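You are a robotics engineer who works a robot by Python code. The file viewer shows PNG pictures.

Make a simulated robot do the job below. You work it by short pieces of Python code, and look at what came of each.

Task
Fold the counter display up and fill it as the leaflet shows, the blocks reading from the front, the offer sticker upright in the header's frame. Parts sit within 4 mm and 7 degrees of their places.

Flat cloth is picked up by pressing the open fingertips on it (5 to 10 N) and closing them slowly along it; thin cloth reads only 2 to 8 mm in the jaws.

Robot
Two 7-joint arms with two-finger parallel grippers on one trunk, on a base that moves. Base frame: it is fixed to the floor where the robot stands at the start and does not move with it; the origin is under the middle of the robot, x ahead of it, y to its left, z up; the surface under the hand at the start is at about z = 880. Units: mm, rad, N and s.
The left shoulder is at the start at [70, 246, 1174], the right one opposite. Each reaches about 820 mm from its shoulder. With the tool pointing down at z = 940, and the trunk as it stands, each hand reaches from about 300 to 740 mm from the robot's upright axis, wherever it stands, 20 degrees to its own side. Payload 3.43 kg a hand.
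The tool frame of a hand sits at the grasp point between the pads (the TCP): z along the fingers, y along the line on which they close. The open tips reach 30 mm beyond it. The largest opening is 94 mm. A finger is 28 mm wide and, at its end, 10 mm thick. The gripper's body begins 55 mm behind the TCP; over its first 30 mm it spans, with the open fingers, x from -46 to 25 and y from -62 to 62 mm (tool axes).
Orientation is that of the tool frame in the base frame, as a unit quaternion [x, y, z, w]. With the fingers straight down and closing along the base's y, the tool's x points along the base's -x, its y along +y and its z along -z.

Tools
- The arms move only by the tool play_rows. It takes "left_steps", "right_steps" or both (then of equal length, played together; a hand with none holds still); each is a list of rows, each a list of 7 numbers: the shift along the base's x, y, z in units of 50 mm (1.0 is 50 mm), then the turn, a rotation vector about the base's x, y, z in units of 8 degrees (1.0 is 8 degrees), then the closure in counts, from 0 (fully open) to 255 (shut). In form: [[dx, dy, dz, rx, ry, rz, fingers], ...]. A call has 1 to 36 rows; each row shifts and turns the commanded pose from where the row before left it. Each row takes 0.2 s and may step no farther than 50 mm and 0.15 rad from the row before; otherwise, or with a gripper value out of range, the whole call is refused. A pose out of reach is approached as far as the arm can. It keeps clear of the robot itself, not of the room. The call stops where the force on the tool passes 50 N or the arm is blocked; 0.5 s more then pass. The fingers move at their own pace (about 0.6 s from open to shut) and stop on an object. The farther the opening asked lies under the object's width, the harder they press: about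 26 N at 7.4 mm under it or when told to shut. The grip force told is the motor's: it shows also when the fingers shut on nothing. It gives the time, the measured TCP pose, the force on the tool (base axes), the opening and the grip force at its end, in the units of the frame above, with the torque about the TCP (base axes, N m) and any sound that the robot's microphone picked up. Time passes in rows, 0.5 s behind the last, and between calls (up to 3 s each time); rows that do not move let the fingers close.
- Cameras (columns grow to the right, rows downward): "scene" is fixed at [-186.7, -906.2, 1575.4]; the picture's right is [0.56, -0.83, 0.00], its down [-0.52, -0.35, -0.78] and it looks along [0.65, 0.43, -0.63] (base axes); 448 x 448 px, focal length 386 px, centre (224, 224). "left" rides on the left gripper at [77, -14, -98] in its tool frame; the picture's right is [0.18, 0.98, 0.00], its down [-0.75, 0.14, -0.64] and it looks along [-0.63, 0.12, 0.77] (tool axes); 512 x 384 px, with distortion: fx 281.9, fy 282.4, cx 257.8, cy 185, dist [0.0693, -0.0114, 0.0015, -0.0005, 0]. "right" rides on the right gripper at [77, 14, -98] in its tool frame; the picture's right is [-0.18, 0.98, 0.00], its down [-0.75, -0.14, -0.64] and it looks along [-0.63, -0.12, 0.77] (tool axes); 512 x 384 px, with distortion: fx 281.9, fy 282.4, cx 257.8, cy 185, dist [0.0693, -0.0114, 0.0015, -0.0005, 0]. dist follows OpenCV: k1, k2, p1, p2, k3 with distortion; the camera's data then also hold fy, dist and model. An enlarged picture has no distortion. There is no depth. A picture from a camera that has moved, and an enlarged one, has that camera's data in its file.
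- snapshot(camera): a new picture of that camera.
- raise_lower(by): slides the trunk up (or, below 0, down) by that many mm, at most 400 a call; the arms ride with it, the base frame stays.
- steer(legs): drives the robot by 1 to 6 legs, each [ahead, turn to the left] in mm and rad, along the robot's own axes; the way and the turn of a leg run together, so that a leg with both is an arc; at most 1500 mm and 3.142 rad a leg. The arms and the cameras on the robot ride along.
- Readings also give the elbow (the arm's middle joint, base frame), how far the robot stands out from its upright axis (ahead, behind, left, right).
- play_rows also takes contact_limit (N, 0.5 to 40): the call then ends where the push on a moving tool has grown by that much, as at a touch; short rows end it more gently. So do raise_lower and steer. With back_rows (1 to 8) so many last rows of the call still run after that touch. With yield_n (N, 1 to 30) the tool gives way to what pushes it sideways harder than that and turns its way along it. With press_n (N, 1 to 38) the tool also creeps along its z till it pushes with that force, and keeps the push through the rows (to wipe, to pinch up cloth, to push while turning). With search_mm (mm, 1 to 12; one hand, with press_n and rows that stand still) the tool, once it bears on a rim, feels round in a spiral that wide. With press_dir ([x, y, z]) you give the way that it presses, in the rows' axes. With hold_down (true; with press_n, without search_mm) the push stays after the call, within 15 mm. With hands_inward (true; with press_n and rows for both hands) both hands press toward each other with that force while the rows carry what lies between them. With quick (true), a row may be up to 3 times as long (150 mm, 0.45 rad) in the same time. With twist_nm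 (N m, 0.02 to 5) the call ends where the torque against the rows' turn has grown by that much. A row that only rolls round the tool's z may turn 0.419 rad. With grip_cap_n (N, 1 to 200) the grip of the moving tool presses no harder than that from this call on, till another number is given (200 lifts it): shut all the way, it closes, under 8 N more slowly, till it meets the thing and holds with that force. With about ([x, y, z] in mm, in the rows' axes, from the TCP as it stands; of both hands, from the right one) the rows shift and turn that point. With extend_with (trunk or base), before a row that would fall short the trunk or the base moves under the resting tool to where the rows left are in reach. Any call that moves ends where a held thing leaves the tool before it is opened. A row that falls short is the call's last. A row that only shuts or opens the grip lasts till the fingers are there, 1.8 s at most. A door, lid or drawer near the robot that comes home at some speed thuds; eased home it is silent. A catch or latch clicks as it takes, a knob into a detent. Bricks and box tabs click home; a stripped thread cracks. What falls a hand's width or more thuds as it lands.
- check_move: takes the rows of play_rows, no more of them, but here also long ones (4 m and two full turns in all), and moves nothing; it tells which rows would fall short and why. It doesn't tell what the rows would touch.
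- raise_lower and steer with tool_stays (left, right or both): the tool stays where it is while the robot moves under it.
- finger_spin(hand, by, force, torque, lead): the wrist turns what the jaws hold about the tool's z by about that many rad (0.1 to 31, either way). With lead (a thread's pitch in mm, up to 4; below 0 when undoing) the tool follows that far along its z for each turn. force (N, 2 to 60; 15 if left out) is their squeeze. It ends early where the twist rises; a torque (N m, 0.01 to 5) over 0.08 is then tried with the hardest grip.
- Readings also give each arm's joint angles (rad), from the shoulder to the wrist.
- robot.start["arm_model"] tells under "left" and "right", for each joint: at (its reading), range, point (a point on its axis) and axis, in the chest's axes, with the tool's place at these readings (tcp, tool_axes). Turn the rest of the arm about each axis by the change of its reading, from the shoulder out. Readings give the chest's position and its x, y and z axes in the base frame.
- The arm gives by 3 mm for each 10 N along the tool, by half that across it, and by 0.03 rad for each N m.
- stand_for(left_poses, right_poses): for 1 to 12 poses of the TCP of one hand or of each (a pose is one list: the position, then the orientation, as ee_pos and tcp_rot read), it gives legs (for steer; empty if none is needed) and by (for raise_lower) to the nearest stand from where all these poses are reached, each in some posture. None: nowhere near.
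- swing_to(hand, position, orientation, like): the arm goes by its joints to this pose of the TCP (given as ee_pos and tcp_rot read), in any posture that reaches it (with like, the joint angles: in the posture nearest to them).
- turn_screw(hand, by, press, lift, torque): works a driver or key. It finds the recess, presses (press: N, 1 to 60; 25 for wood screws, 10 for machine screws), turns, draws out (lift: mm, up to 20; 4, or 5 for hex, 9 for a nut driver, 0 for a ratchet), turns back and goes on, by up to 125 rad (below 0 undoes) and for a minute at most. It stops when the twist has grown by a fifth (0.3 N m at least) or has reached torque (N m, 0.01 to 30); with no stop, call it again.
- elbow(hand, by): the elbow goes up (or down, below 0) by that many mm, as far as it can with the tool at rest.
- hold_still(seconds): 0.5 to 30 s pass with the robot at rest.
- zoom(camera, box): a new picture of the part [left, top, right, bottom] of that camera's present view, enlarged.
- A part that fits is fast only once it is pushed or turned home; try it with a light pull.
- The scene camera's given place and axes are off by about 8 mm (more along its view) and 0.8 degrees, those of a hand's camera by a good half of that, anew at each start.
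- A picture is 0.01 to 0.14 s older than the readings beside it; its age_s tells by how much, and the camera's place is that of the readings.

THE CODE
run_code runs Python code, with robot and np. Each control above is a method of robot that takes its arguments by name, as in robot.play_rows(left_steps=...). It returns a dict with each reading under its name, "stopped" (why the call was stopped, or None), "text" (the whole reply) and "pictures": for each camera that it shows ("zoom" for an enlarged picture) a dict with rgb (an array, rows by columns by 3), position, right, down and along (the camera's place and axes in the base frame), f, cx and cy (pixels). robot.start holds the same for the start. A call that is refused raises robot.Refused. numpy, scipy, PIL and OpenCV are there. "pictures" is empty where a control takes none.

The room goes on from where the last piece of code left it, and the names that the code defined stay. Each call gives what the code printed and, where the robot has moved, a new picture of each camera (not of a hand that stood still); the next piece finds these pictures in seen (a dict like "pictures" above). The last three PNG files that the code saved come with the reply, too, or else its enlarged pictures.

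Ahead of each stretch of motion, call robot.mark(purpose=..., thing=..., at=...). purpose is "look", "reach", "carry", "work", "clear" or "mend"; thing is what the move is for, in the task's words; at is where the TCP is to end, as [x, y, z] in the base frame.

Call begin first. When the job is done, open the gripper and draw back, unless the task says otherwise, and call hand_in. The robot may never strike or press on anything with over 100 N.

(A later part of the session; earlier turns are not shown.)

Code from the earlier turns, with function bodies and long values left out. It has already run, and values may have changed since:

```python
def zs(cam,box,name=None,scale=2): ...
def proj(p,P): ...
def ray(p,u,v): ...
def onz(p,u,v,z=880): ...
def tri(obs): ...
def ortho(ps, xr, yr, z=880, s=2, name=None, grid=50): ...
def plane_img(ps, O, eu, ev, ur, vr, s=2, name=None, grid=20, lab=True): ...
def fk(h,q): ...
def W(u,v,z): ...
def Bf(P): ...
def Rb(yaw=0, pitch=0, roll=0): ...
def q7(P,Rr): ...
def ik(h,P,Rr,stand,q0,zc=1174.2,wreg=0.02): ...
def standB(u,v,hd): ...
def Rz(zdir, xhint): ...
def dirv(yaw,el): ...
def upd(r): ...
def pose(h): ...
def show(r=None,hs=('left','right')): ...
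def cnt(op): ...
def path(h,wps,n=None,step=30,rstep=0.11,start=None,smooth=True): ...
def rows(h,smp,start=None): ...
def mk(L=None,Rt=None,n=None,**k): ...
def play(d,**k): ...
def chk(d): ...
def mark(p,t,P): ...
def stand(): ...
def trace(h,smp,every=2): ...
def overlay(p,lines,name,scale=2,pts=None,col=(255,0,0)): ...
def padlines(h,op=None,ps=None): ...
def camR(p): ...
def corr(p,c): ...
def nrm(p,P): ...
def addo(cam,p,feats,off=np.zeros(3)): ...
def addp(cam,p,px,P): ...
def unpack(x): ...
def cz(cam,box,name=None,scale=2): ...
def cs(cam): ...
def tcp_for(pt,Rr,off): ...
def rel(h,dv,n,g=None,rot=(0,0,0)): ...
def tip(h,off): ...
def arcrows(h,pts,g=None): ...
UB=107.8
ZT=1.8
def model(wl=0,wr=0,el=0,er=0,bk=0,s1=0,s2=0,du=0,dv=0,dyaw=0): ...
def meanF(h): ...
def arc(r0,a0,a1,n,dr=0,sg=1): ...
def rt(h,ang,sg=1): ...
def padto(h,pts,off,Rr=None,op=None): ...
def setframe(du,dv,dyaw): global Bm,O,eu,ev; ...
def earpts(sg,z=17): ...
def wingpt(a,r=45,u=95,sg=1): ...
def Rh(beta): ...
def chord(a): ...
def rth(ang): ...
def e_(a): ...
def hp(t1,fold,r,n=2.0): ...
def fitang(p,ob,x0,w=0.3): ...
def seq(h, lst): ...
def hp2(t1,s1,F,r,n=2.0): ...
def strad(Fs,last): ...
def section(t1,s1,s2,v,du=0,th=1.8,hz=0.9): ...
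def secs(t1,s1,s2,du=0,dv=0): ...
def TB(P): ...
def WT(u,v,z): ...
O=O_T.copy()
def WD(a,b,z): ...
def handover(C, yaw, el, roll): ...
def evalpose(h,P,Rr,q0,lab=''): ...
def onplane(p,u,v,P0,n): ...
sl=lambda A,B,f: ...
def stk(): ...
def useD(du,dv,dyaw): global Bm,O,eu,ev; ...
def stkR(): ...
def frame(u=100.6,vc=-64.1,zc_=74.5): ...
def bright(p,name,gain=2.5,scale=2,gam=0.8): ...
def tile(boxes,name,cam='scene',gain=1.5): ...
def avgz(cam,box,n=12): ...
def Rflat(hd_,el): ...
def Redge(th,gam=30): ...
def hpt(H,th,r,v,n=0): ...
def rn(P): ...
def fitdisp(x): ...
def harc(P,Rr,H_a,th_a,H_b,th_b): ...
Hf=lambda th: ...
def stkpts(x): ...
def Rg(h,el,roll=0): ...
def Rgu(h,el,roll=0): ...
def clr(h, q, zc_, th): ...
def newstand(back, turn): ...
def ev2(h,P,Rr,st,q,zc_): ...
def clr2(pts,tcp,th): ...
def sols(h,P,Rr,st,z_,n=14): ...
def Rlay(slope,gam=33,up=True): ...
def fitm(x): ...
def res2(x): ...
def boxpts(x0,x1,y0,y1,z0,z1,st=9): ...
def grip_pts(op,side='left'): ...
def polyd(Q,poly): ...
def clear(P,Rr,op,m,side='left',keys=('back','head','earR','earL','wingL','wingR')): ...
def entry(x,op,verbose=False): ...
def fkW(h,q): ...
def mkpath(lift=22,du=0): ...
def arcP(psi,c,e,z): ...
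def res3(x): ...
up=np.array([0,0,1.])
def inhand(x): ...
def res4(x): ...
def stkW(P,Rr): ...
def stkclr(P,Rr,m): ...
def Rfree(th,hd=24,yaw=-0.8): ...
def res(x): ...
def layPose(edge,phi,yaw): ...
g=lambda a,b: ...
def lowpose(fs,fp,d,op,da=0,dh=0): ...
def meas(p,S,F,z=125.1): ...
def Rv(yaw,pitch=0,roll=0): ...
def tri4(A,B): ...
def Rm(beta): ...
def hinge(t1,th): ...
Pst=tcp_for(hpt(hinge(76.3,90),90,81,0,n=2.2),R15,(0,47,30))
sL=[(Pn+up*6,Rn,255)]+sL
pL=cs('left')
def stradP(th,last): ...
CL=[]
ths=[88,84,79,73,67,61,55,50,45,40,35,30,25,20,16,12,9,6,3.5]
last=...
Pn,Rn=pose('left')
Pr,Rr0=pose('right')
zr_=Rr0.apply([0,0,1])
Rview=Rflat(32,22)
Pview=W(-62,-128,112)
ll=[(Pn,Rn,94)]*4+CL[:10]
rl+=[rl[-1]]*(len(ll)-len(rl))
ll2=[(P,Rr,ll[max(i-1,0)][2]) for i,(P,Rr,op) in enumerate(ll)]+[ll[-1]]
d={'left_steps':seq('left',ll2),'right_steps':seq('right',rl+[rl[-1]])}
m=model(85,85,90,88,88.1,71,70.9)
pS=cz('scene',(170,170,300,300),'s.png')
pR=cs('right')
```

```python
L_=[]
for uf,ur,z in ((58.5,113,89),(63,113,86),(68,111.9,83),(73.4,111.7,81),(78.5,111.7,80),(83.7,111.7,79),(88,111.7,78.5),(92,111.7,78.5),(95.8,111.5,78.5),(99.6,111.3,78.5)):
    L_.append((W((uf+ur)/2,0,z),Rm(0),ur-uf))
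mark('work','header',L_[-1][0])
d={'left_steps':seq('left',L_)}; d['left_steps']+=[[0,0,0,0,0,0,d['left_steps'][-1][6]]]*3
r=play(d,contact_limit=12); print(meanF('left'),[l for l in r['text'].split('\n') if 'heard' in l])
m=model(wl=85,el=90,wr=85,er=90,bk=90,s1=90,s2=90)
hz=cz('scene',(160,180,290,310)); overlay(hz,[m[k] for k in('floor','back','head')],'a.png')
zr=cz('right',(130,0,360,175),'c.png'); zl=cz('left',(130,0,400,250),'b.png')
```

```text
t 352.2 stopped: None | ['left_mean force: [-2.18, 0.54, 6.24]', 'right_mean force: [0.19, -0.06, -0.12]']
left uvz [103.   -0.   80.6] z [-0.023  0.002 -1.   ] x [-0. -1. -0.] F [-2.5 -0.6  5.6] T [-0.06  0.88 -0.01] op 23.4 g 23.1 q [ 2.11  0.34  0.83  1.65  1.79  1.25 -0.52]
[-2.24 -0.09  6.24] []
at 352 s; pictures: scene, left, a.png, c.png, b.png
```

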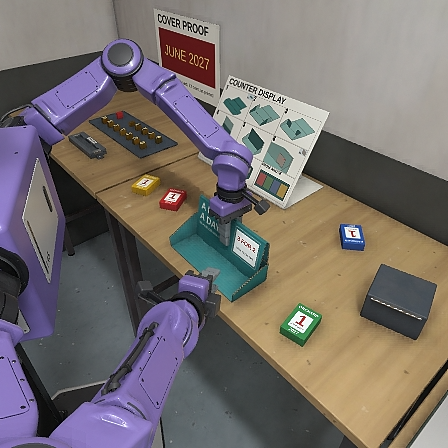

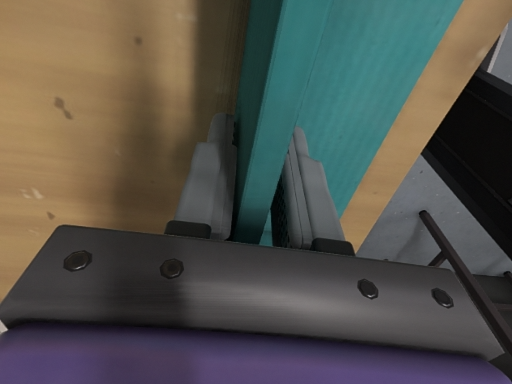

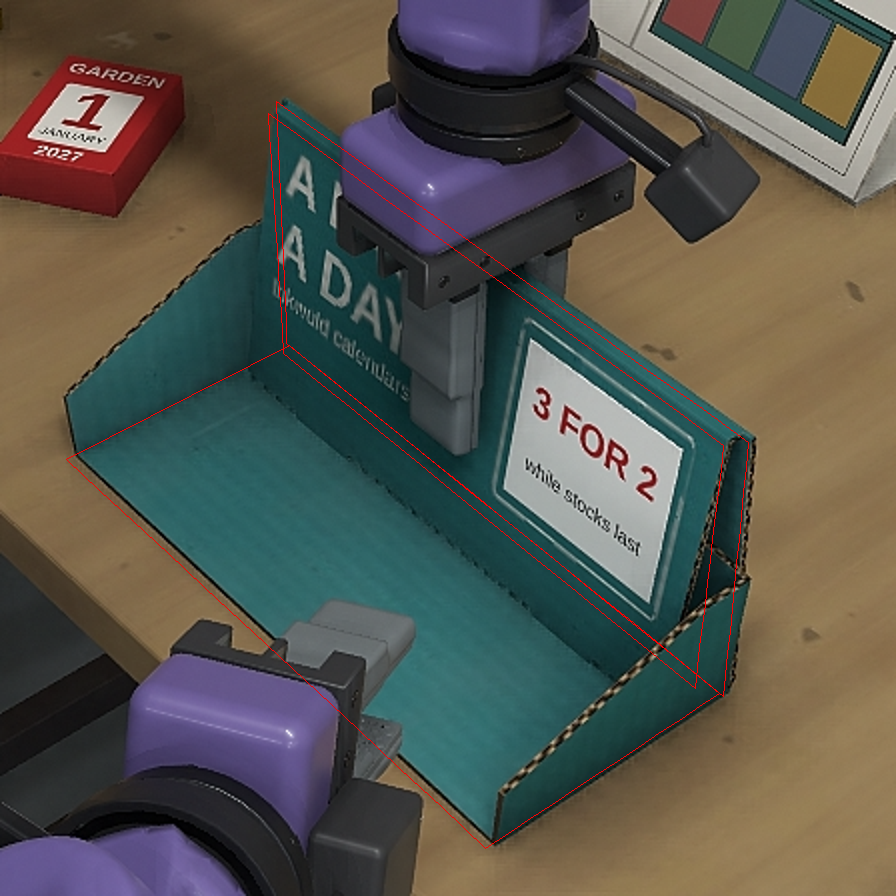

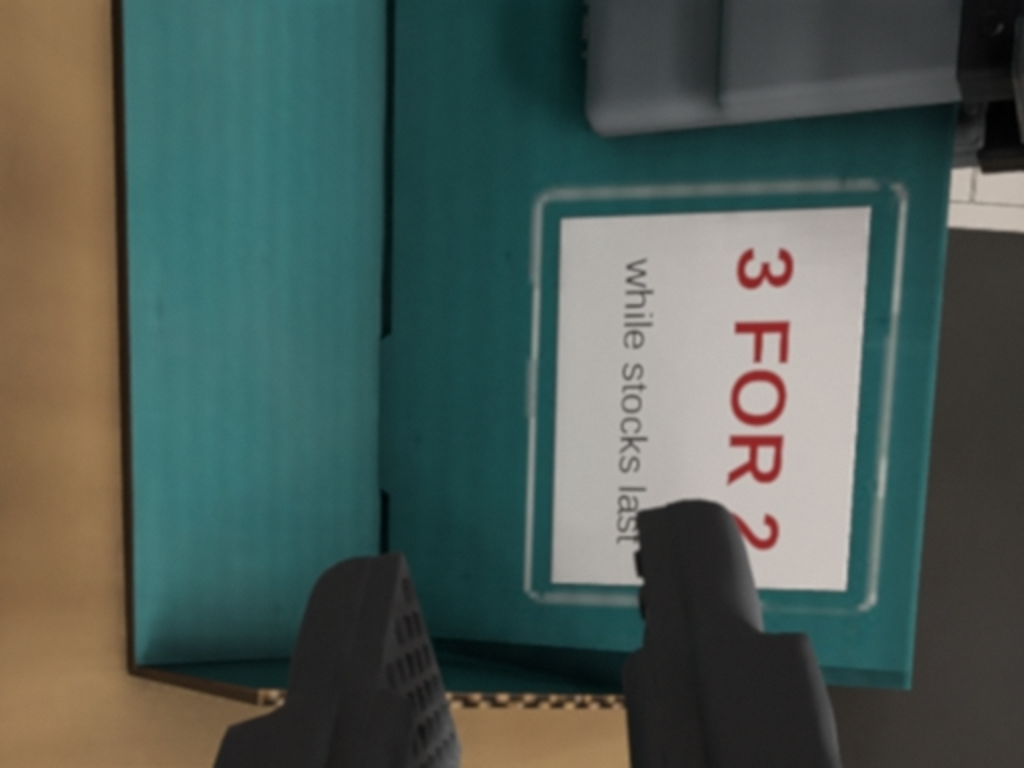

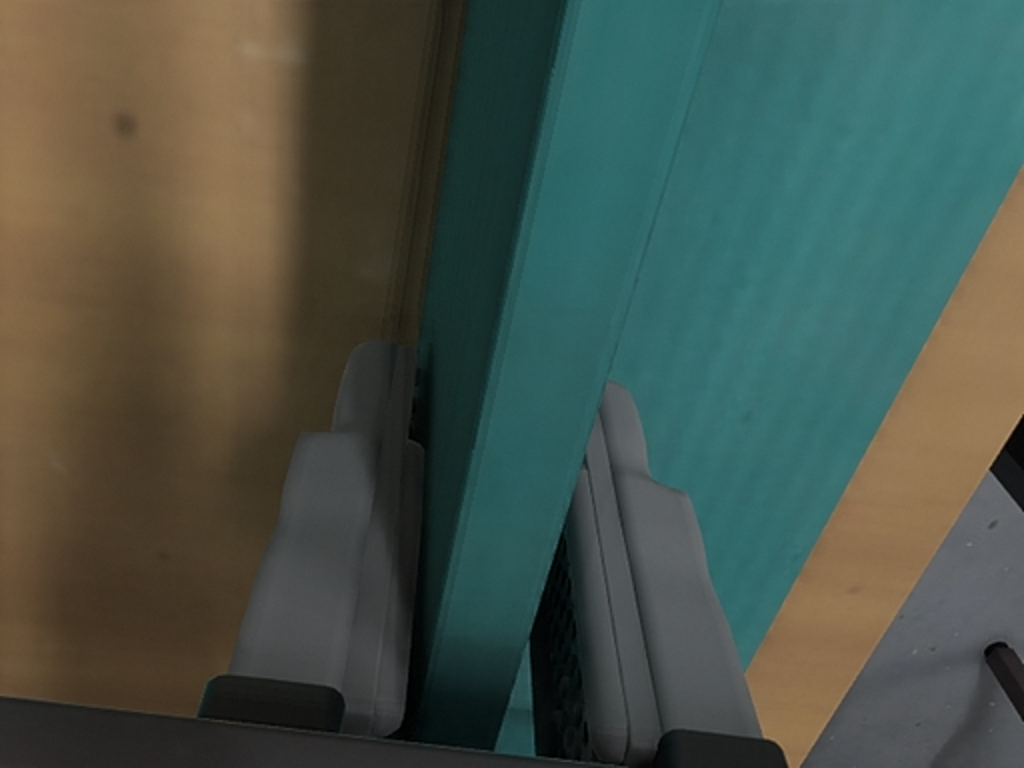

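```python
pz=cz('scene',(256,232,280,256),'a.png')
pz2=cz('scene',(235,250,285,300),'b.png')
zr=cz('right',(180,60,280,170),'c.png')
```

```text
at 352 s; pictures: a.png, b.png, c.png
```

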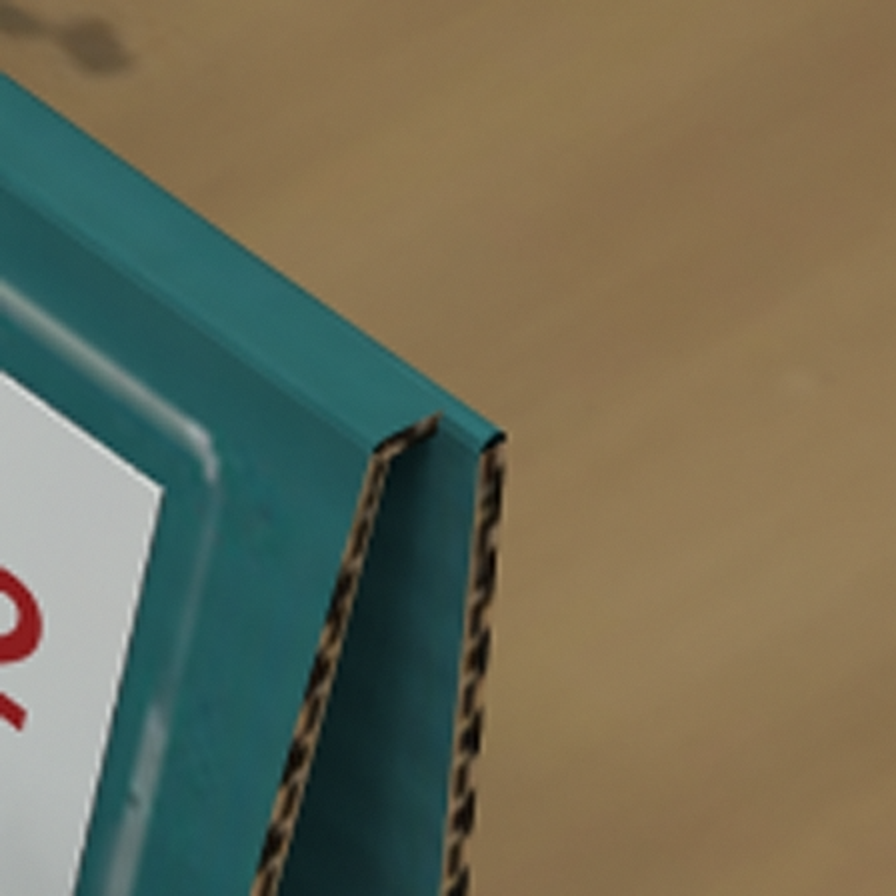

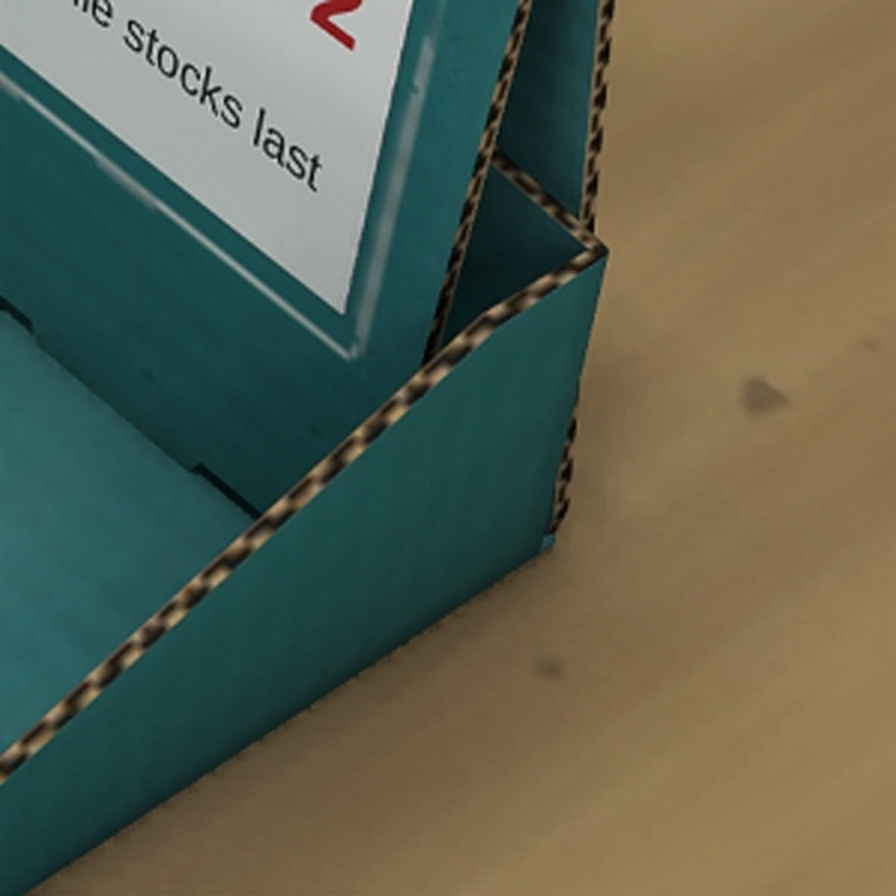

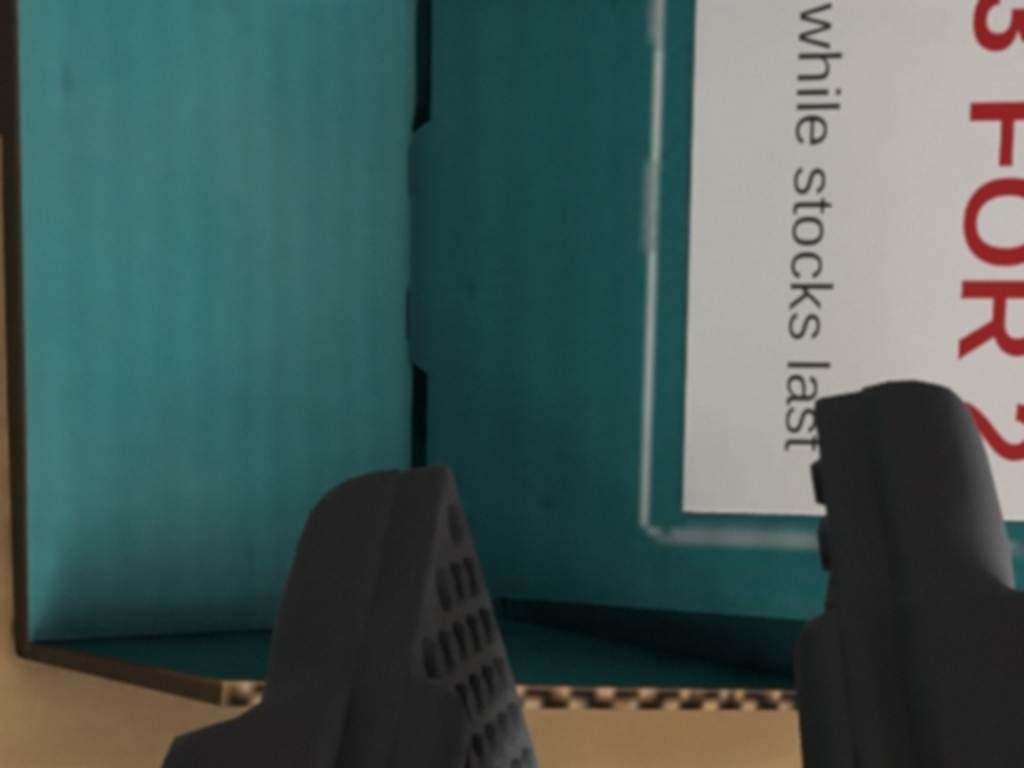

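```python
Fp=(113.6,0,121)
def lean(b,op): Rr=Rm(b); return (tcp_for(Fp,Rr,(0,-op/2,30-72)),Rr)
st=[(0,23.4,28),(-2,28,33),(-4.5,33,33),(-6,33,33),(-6,33,33)]
seqs=[(-6,33),(-5.2,29.5),(-4.2,26),(-3.1,22.4),(-2,18.8),(-1,15.2),(0.2,11.7)]
for a,b in zip(seqs[:-1],seqs[1:]):
    st+=[((a[0]+b[0])/2,(a[1]+b[1])/2,a[1]),(b[0],b[1],b[1])]
st+=[st[-1]]*3
L_=[lean(b,o)+(g_,) for b,o,g_ in st]
print([np.round(Bf(x[0]),1).tolist() for x in L_[::3]])
mark('mend','header',L_[-1][0])
r=play({'left_steps':seq('left',L_)}); print(meanF('left'),[l for l in r['text'].split('\n') if 'heard' in l])
hz=cz('scene',(160,180,290,310)); overlay(hz,[m[k] for k in('floor','back','head')],'a.png')
zr=cz('right',(130,0,360,175),'c.png'); pz=cz('scene',(256,232,280,256),'b.png')
```

```text
[[101.9, -0.0, 79.0], [101.6, -0.0, 77.5], [102.7, 0.0, 77.8], [104.2, -0.0, 78.3], [105.7, -0.0, 78.7], [107.2, -0.0, 79.0], [107.6, -0.0, 79.0]]
t 356.7 stopped: None | ['left_mean force: [-0.71, -0.88, 2.4]', 'right_mean force: [0.04, -0.07, -0.07]']
left uvz [110.1   1.2  77.8] z [ 0.015 -0.004 -1.   ] x [ 0. -1.  0.] F [ 0.1 -1.3  1.4] T [ 0.03  0.23 -0.02] op 17.0 g 15.3 q [ 2.12  0.34  0.82  1.66  1.76  1.23 -0.48]
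[-0.44 -1.04  2.4 ] []
at 357 s; pictures: scene, left, a.png, c.png, b.png
```

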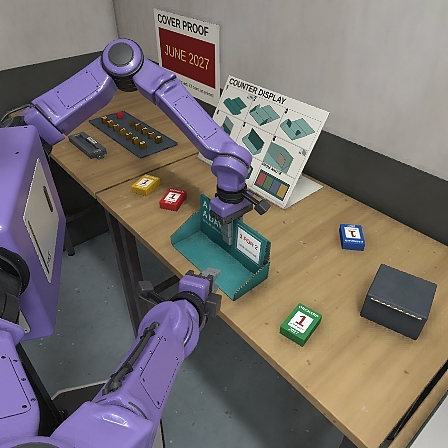

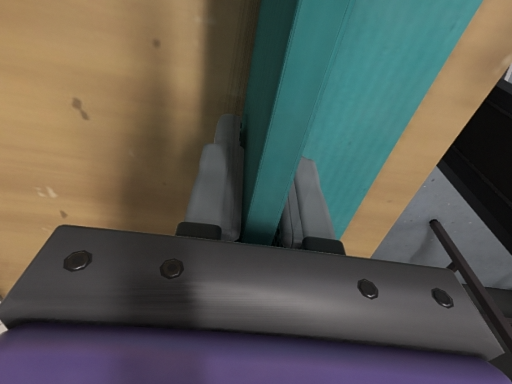

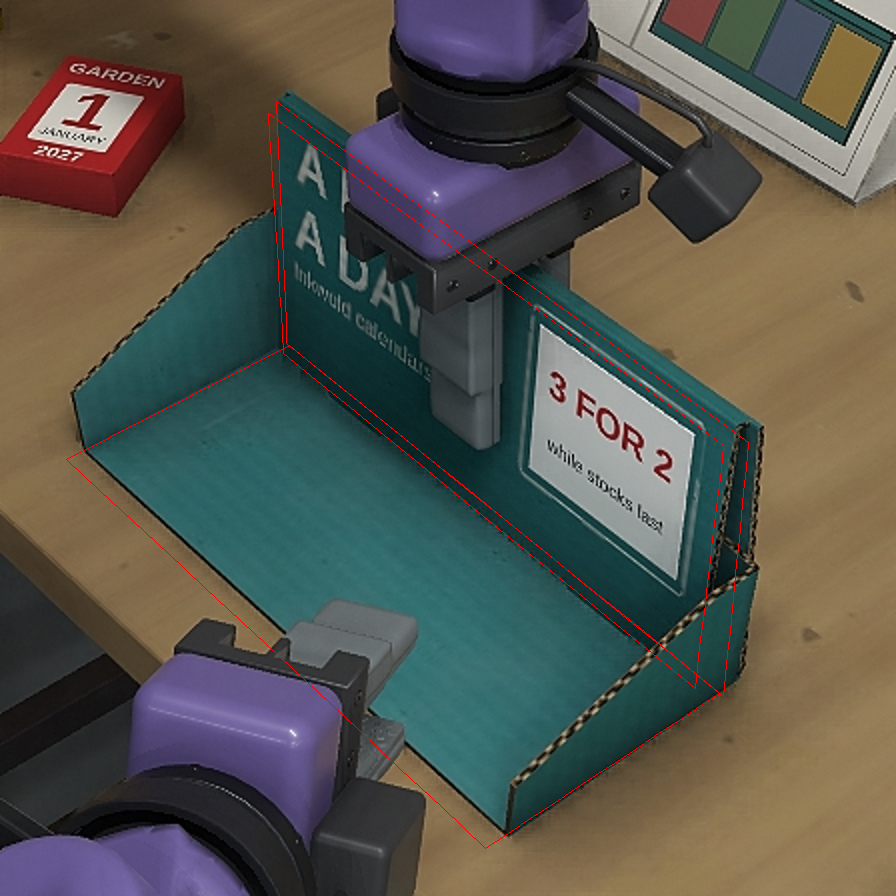

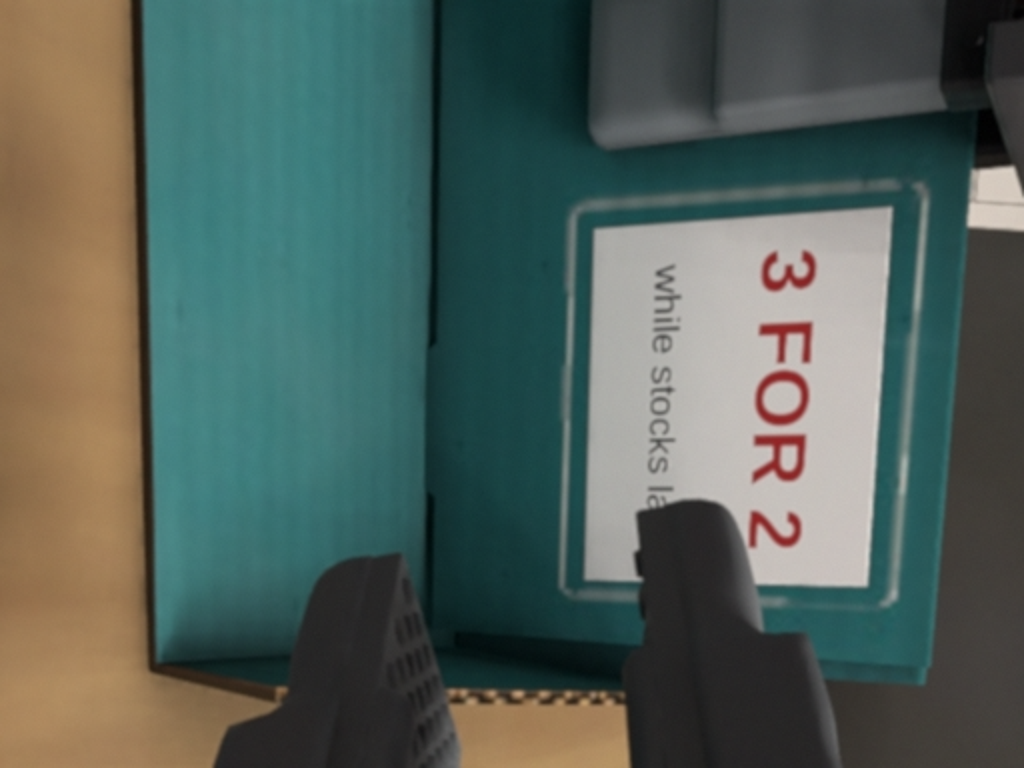

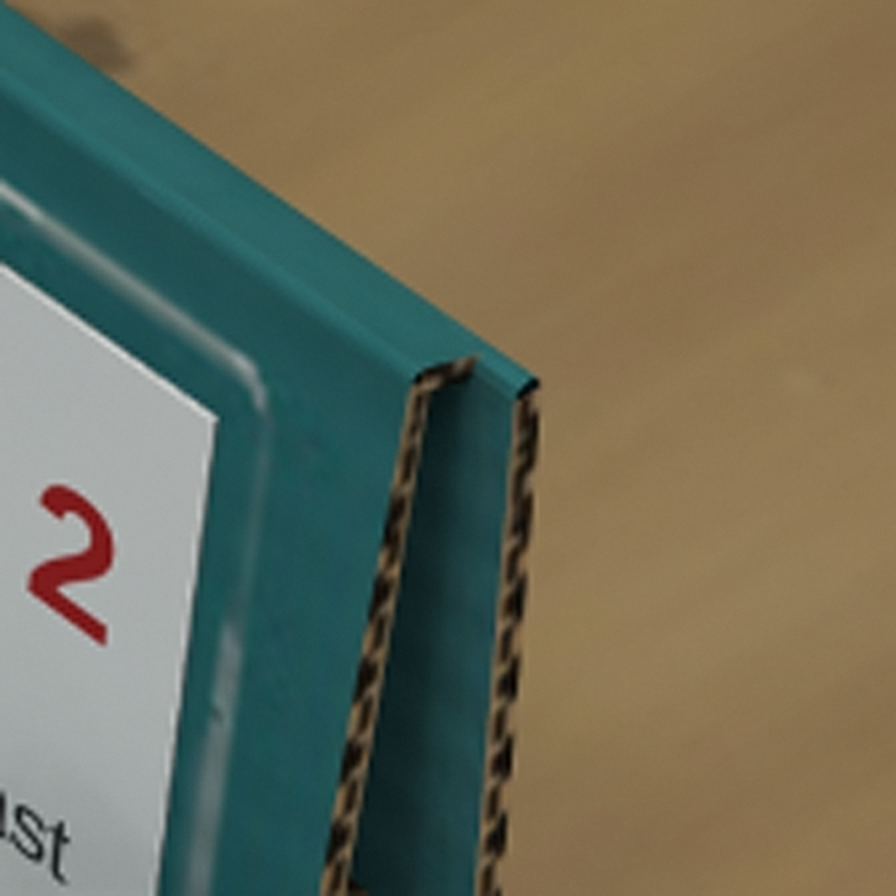

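```python
Pn,Rn=pose('left'); Fp=tuple(Bf(Pn+Rn.apply([0,-17/2,30-72]))-[1.0,1.0,-1.0]); print(Fp)
st=[(-1,17,21.5),(-3,22,25.5),(-5,25.5,25.5),(-5,25.5,25.5)]
seqs=[(-5,25.5),(-3.6,22),(-2.1,18.6),(-0.7,15.1),(0.5,11.7)]
for a,b in zip(seqs[:-1],seqs[1:]):
    st+=[((a[0]+b[0])/2,(a[1]+b[1])/2,a[1]),(b[0],b[1],a[1]),(b[0],b[1],b[1])]
st+=[st[-1]]*3
L_=[lean(b,o)+(g_,) for b,o,g_ in st]
mark('mend','header',L_[-1][0])
r=play({'left_steps':seq('left',L_)}); print(meanF('left'),[l for l in r['text'].split('\n') if 'heard' in l])
hz=cz('scene',(160,180,290,310),'a.png')
zr=cz('right',(180,60,280,170),'c.png'); pz=cz('scene',(256,232,280,256),'b.png')
```

```text
(np.float64(117.01091837775043), np.float64(0.3845011883046954), np.float64(120.92090110637616))
t 362.6 stopped: None | ['left_mean force: [0.58, 0.03, 1.82]', 'right_mean force: [-0.02, 0.19, 0.15]']
left uvz [111.   -1.4  79.8] z [-0.008  0.003 -1.   ] x [-0. -1. -0.] F [ 0.9 -0.9  1.2] T [-0.01  0.21  0.02] op 16.3 g 16.9 q [ 2.1   0.34  0.83  1.63  1.77  1.25 -0.52]
[0.55 0.19 1.82] []
at 363 s; pictures: scene, a.png, c.png, b.png
```

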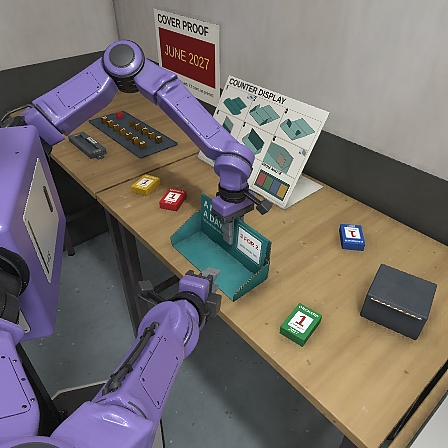

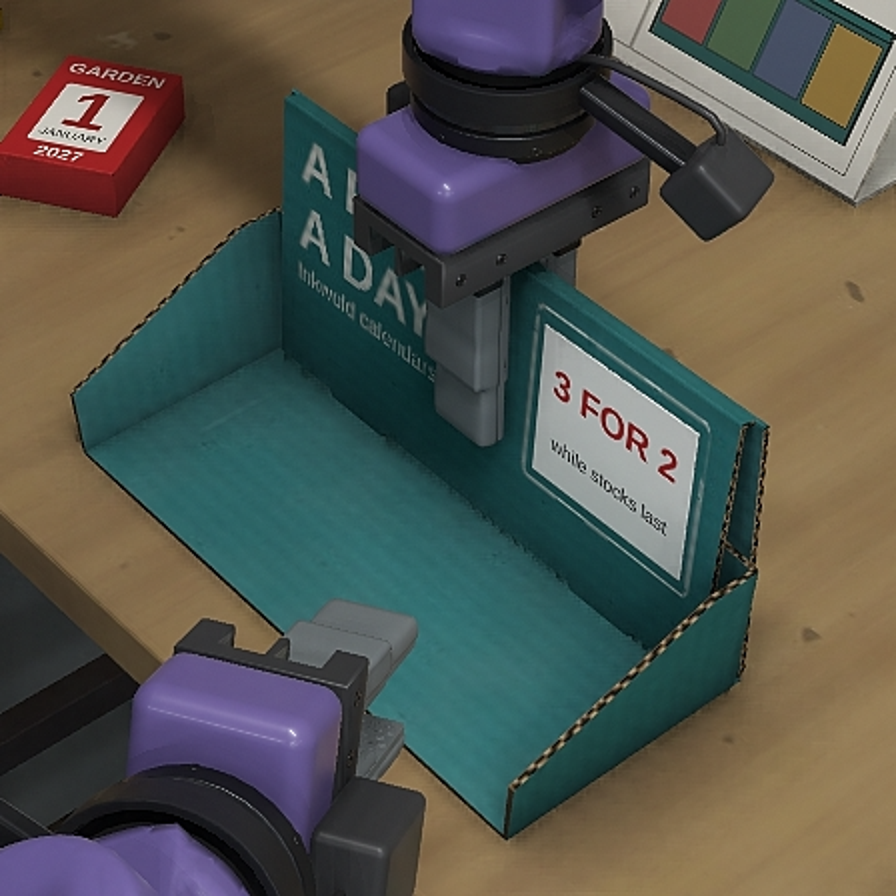

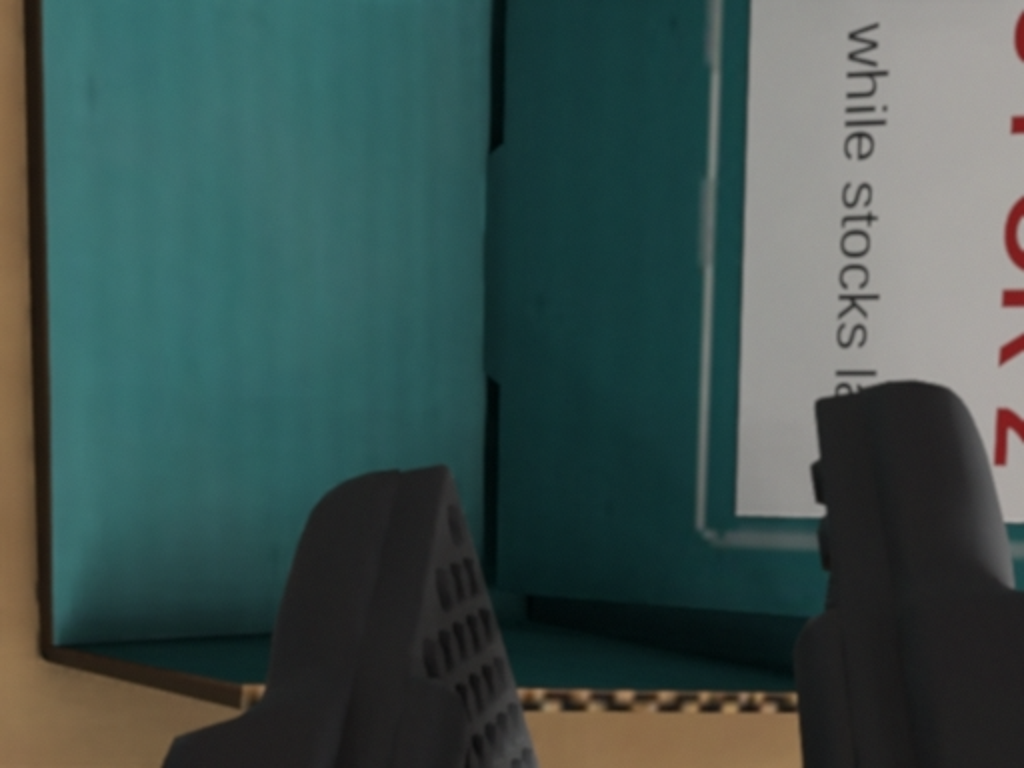

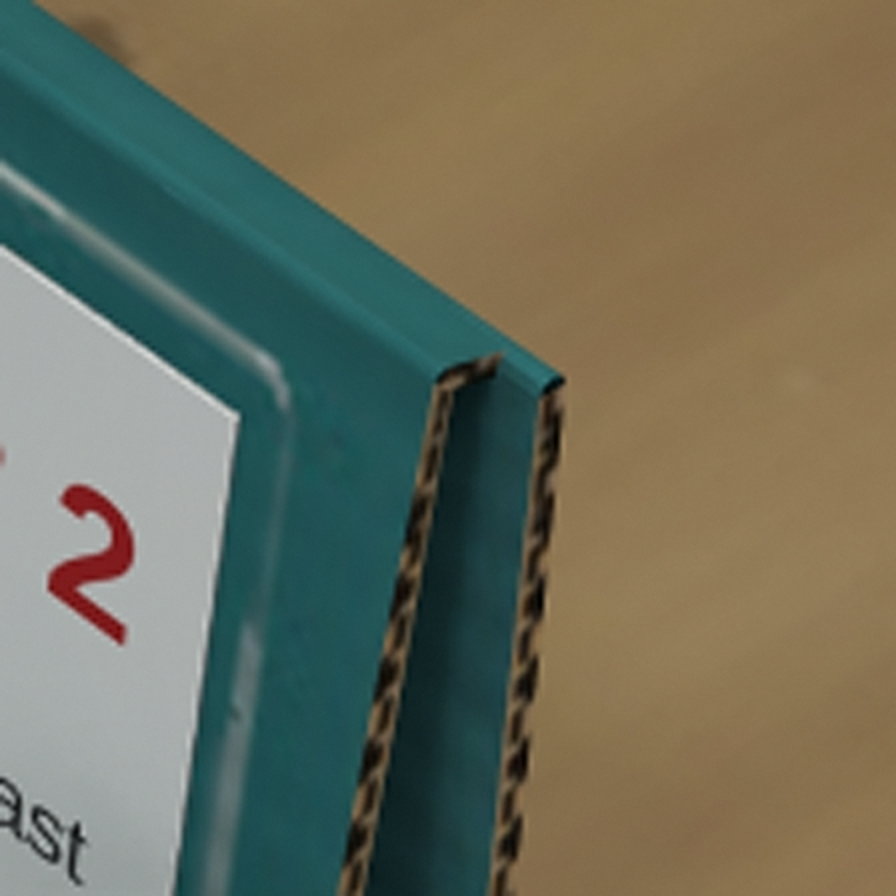

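```python
for nm,a in(('front1',(44,50)),('front2',(53,640)),('tab1',(488,160)),('tab2',(484,370)),('rear corner',(525,615))):
    print(nm,np.round(Bf(onz(zr,a[0]/2,a[1]/2,O[2]+2.7)),1))
pa=cz('scene',(225,250,265,290),'a.png'); pb=cz('scene',(185,215,225,255),'b.png')
pc=cz('right',(200,70,260,130),'c.png')
for nm,a in(('FL',(88,454)),('FR',(507,837)),('RR',(739,682))): print(nm,np.round(Bf(onz(hz,a[0]/2,a[1]/2,O[2]+1)),1))
```

```text
front1 [  7.7 -59.2   2.7]
front2 [   6.9 -122.6    2.7]
tab1 [103.3 -55.2   2.7]
tab2 [103.1 -86.    2.7]
rear corner [ 117.7 -124.     2.7]
FL [  8.5 122.3   1. ]
FR [   8.9 -124.4    1. ]
RR [ 117.4 -123.9    1. ]
at 363 s; pictures: a.png, b.png, c.png
```

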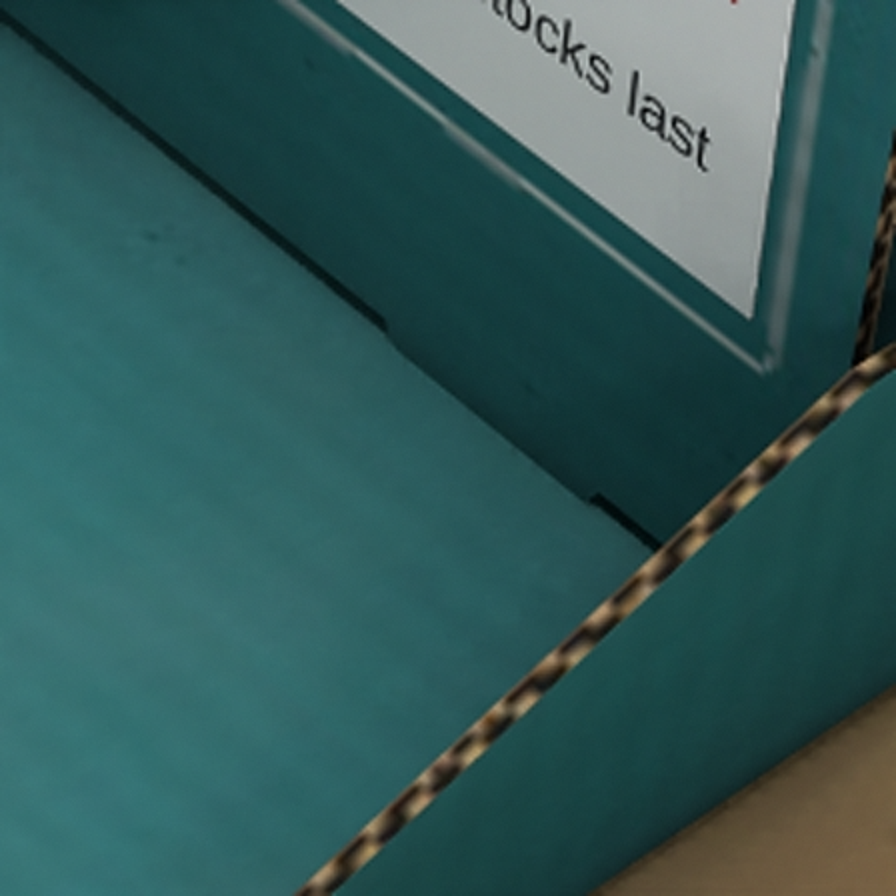

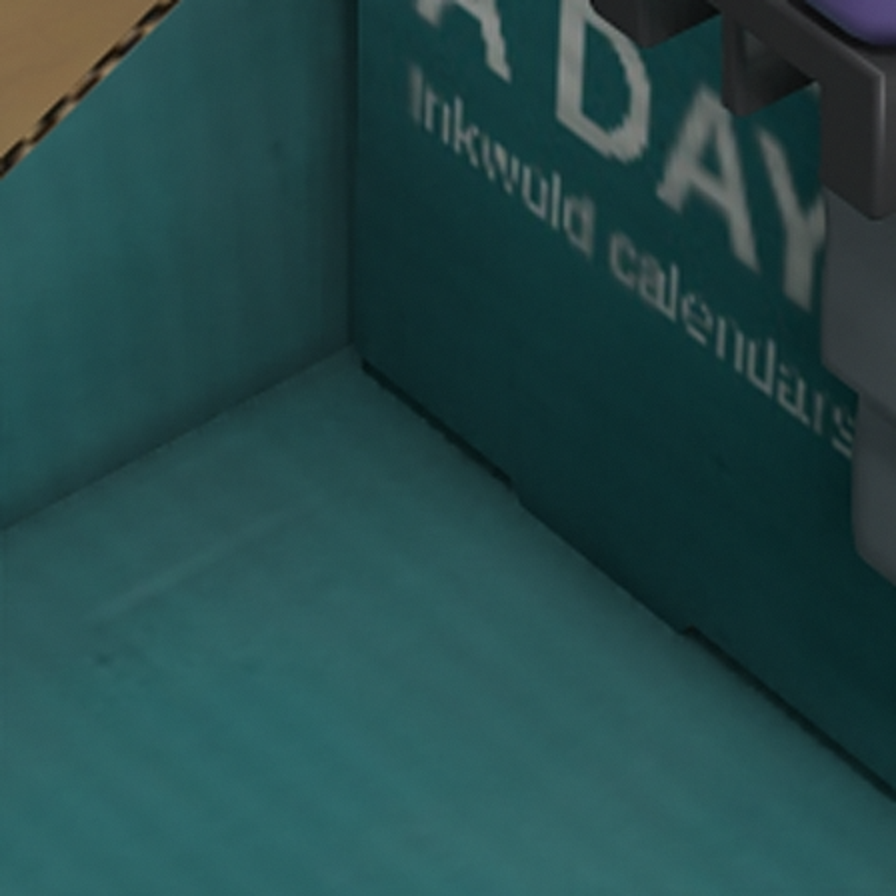

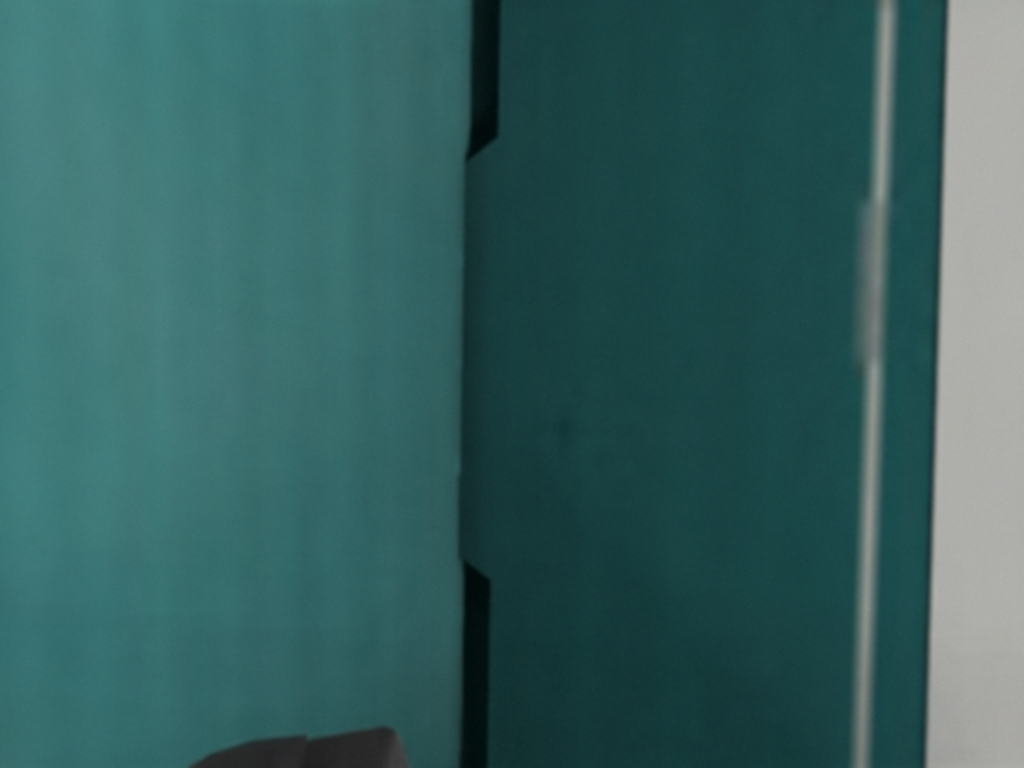

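```python
Pn,Rn=pose('left'); mark('mend','header',Pn+up*3.5)
r=play({'left_steps':rel('left',(0,0,3.5),4,rot=(0,0.4,0))+rel('left',(0,0,0),3)}); print(meanF('left'),[l for l in r['text'].split('\n') if 'heard' in l])
pa=cz('scene',(225,250,265,290),'a.png'); zr=cz('right',(180,60,280,170),'c.png')
```

```text
t 364.1 stopped: None | ['left_mean force: [-0.18, 0.11, -0.32]', 'right_mean force: [0.16, 0.01, -0.05]']
left uvz [112.4  -1.5  81.6] z [-0.005  0.004 -1.   ] x [-0. -1. -0.] F [ 0.1  0.2 -0.9] T [-0.04 -0.01  0.03] op 15.0 g 13.3 q [ 2.11  0.34  0.83  1.64  1.77  1.26 -0.52]
[-0.2   0.06 -0.32] []
at 364 s; pictures: scene, a.png, c.png
```

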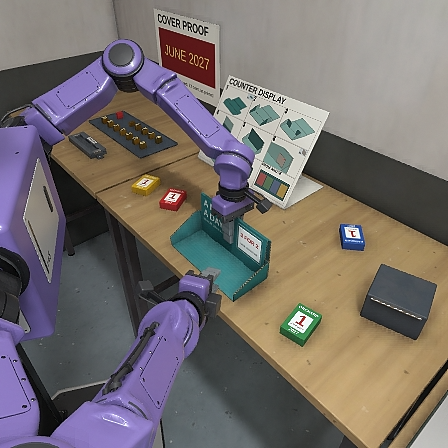

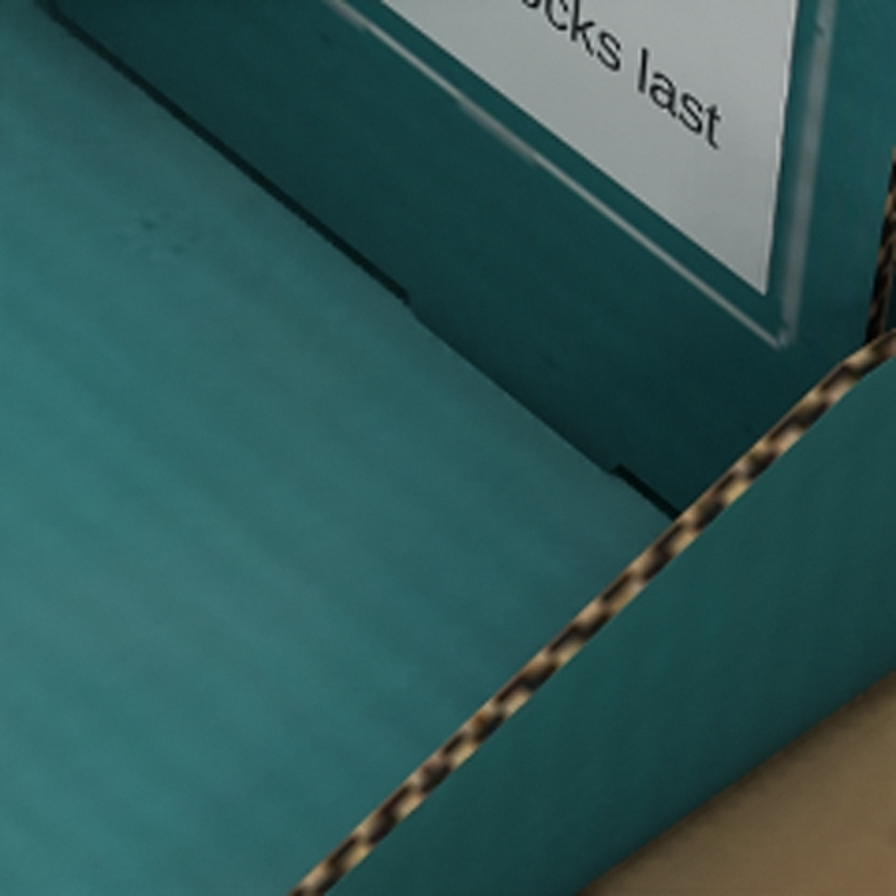

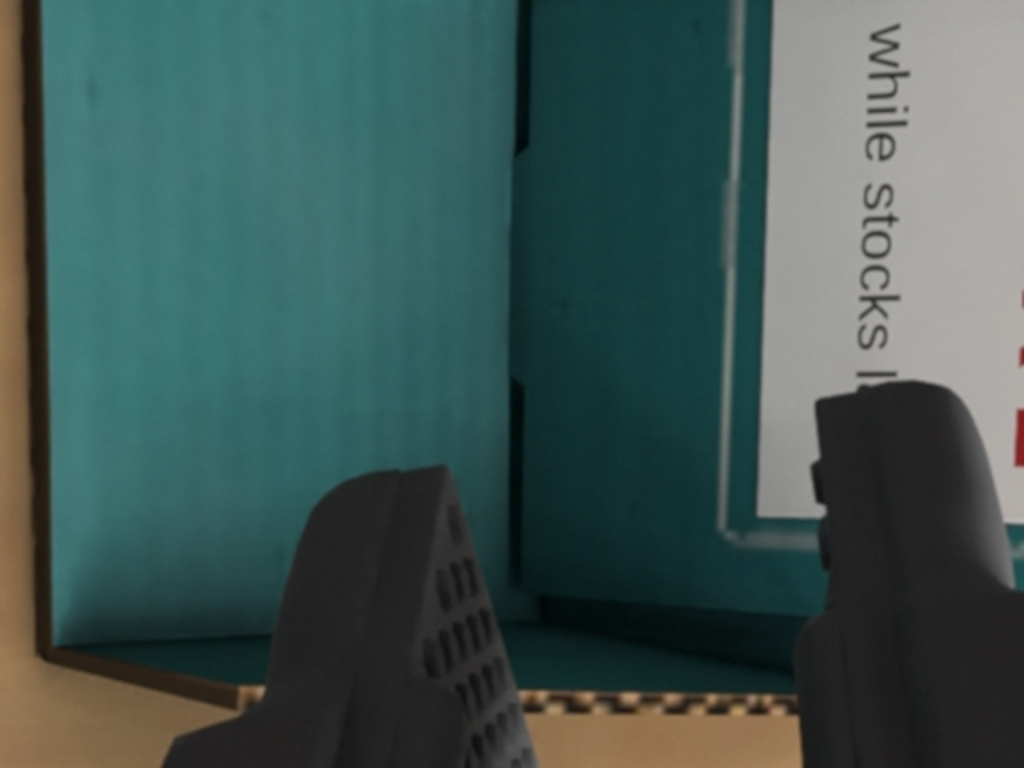

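```python
pt=cz('scene',(160,170,300,310),'s.png')
for a in((520,611),(526,607),(591,655),(585,660),(58,492),(451,851),(665,712)): print(a,np.round(Bf(onz(pt,a[0]/2,a[1]/2,O[2]+2.2)),1))
pt2=cz('scene',(190,190,300,300))
for a in((418,619),(427,614),(508,679),(499,684),(603,747)): print(a,np.round(Bf(onz(pt2,a[0]/2,a[1]/2,O[2]+2.2)),1))
pa=cz('scene',(225,250,265,290),'a.png')
for a in((420,318),(612,474)): print('tab',np.round(Bf(onz(pa,a[0]/2,a[1]/2,O[2]+2.2+2.0)),1))
```

```text
(520, 611) [ 98.9 -50.1   2.2]
(526, 607) [102.2 -50.    2.2]
(591, 655) [104.  -85.4   2.2]
(585, 660) [100.4 -85.9   2.2]
(58, 492) [ -1.9 124.1   2.2]
(451, 851) [-1.00e-01 -1.24e+02  2.20e+00]
(665, 712) [ 105.1 -124.9    2.2]
(418, 619) [ 97.8 -51.6   2.2]
(427, 614) [101.4 -51.7   2.2]
(508, 679) [101.7 -88.    2.2]
(499, 684) [ 98.2 -87.7   2.2]
(603, 747) [ 104.3 -126.1    2.2]
tab [105.4 -52.2   4.2]
tab [105.3 -83.8   4.2]
at 364 s; pictures: s.png, a.png
```

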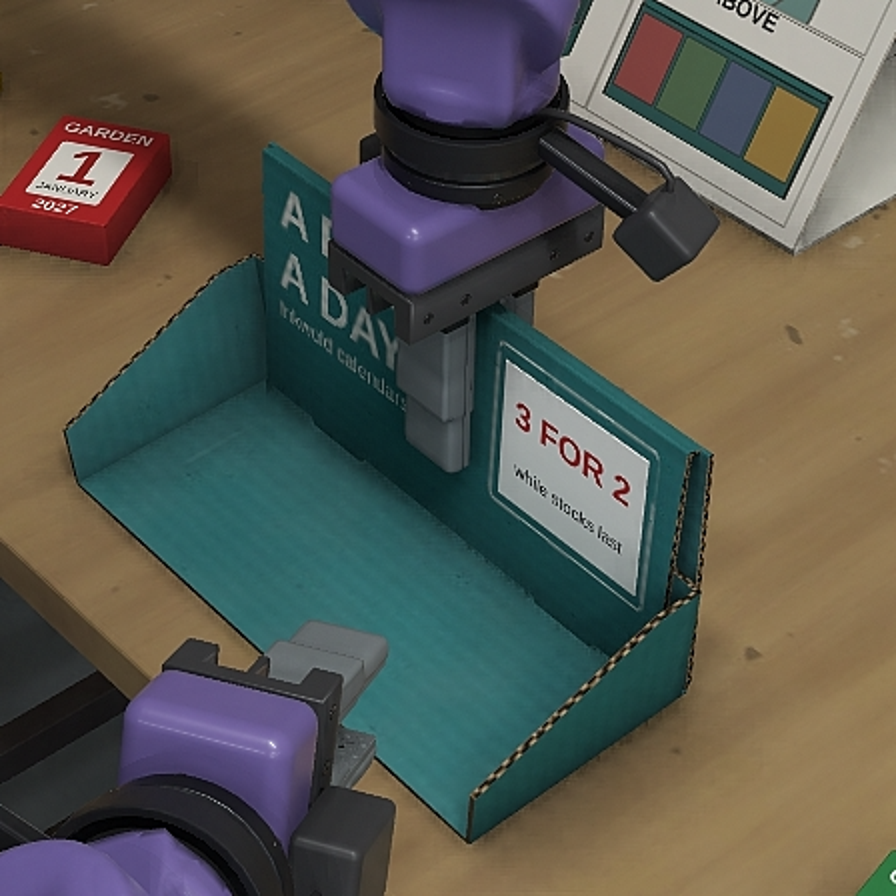

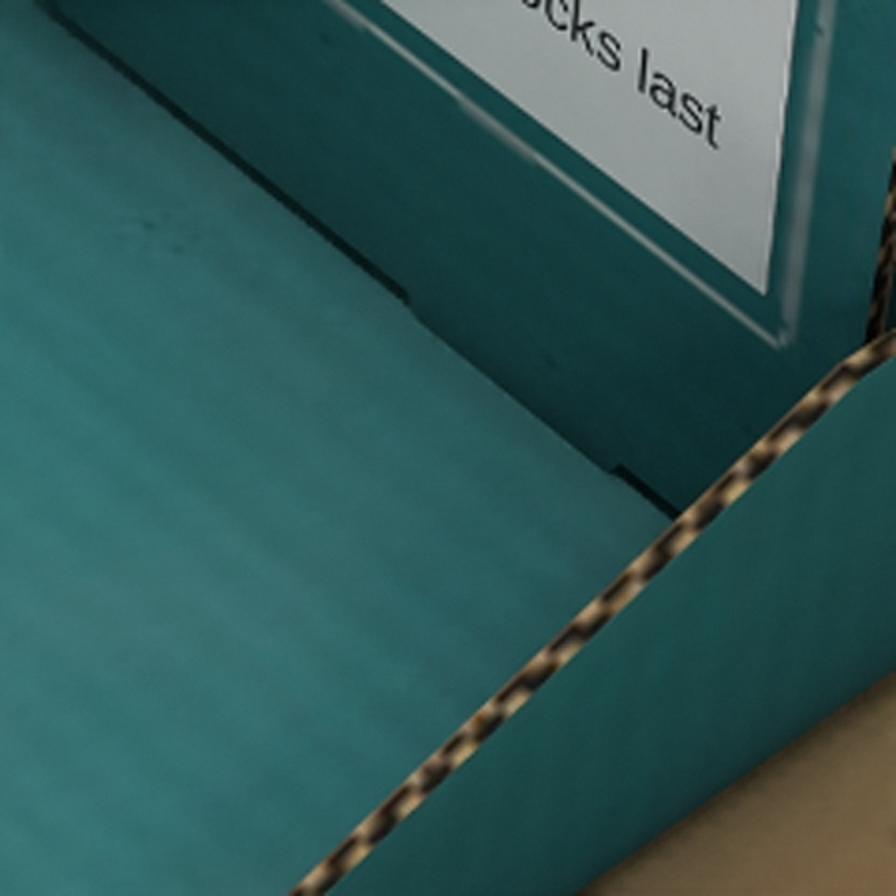

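```python
a=cz('scene',(256,250,278,272),'a.png'); b=cz('scene',(190,198,212,220),'b.png'); c=cz('left',(200,0,360,250),'c.png')
```

```text
at 364 s; pictures: a.png, b.png, c.png
```

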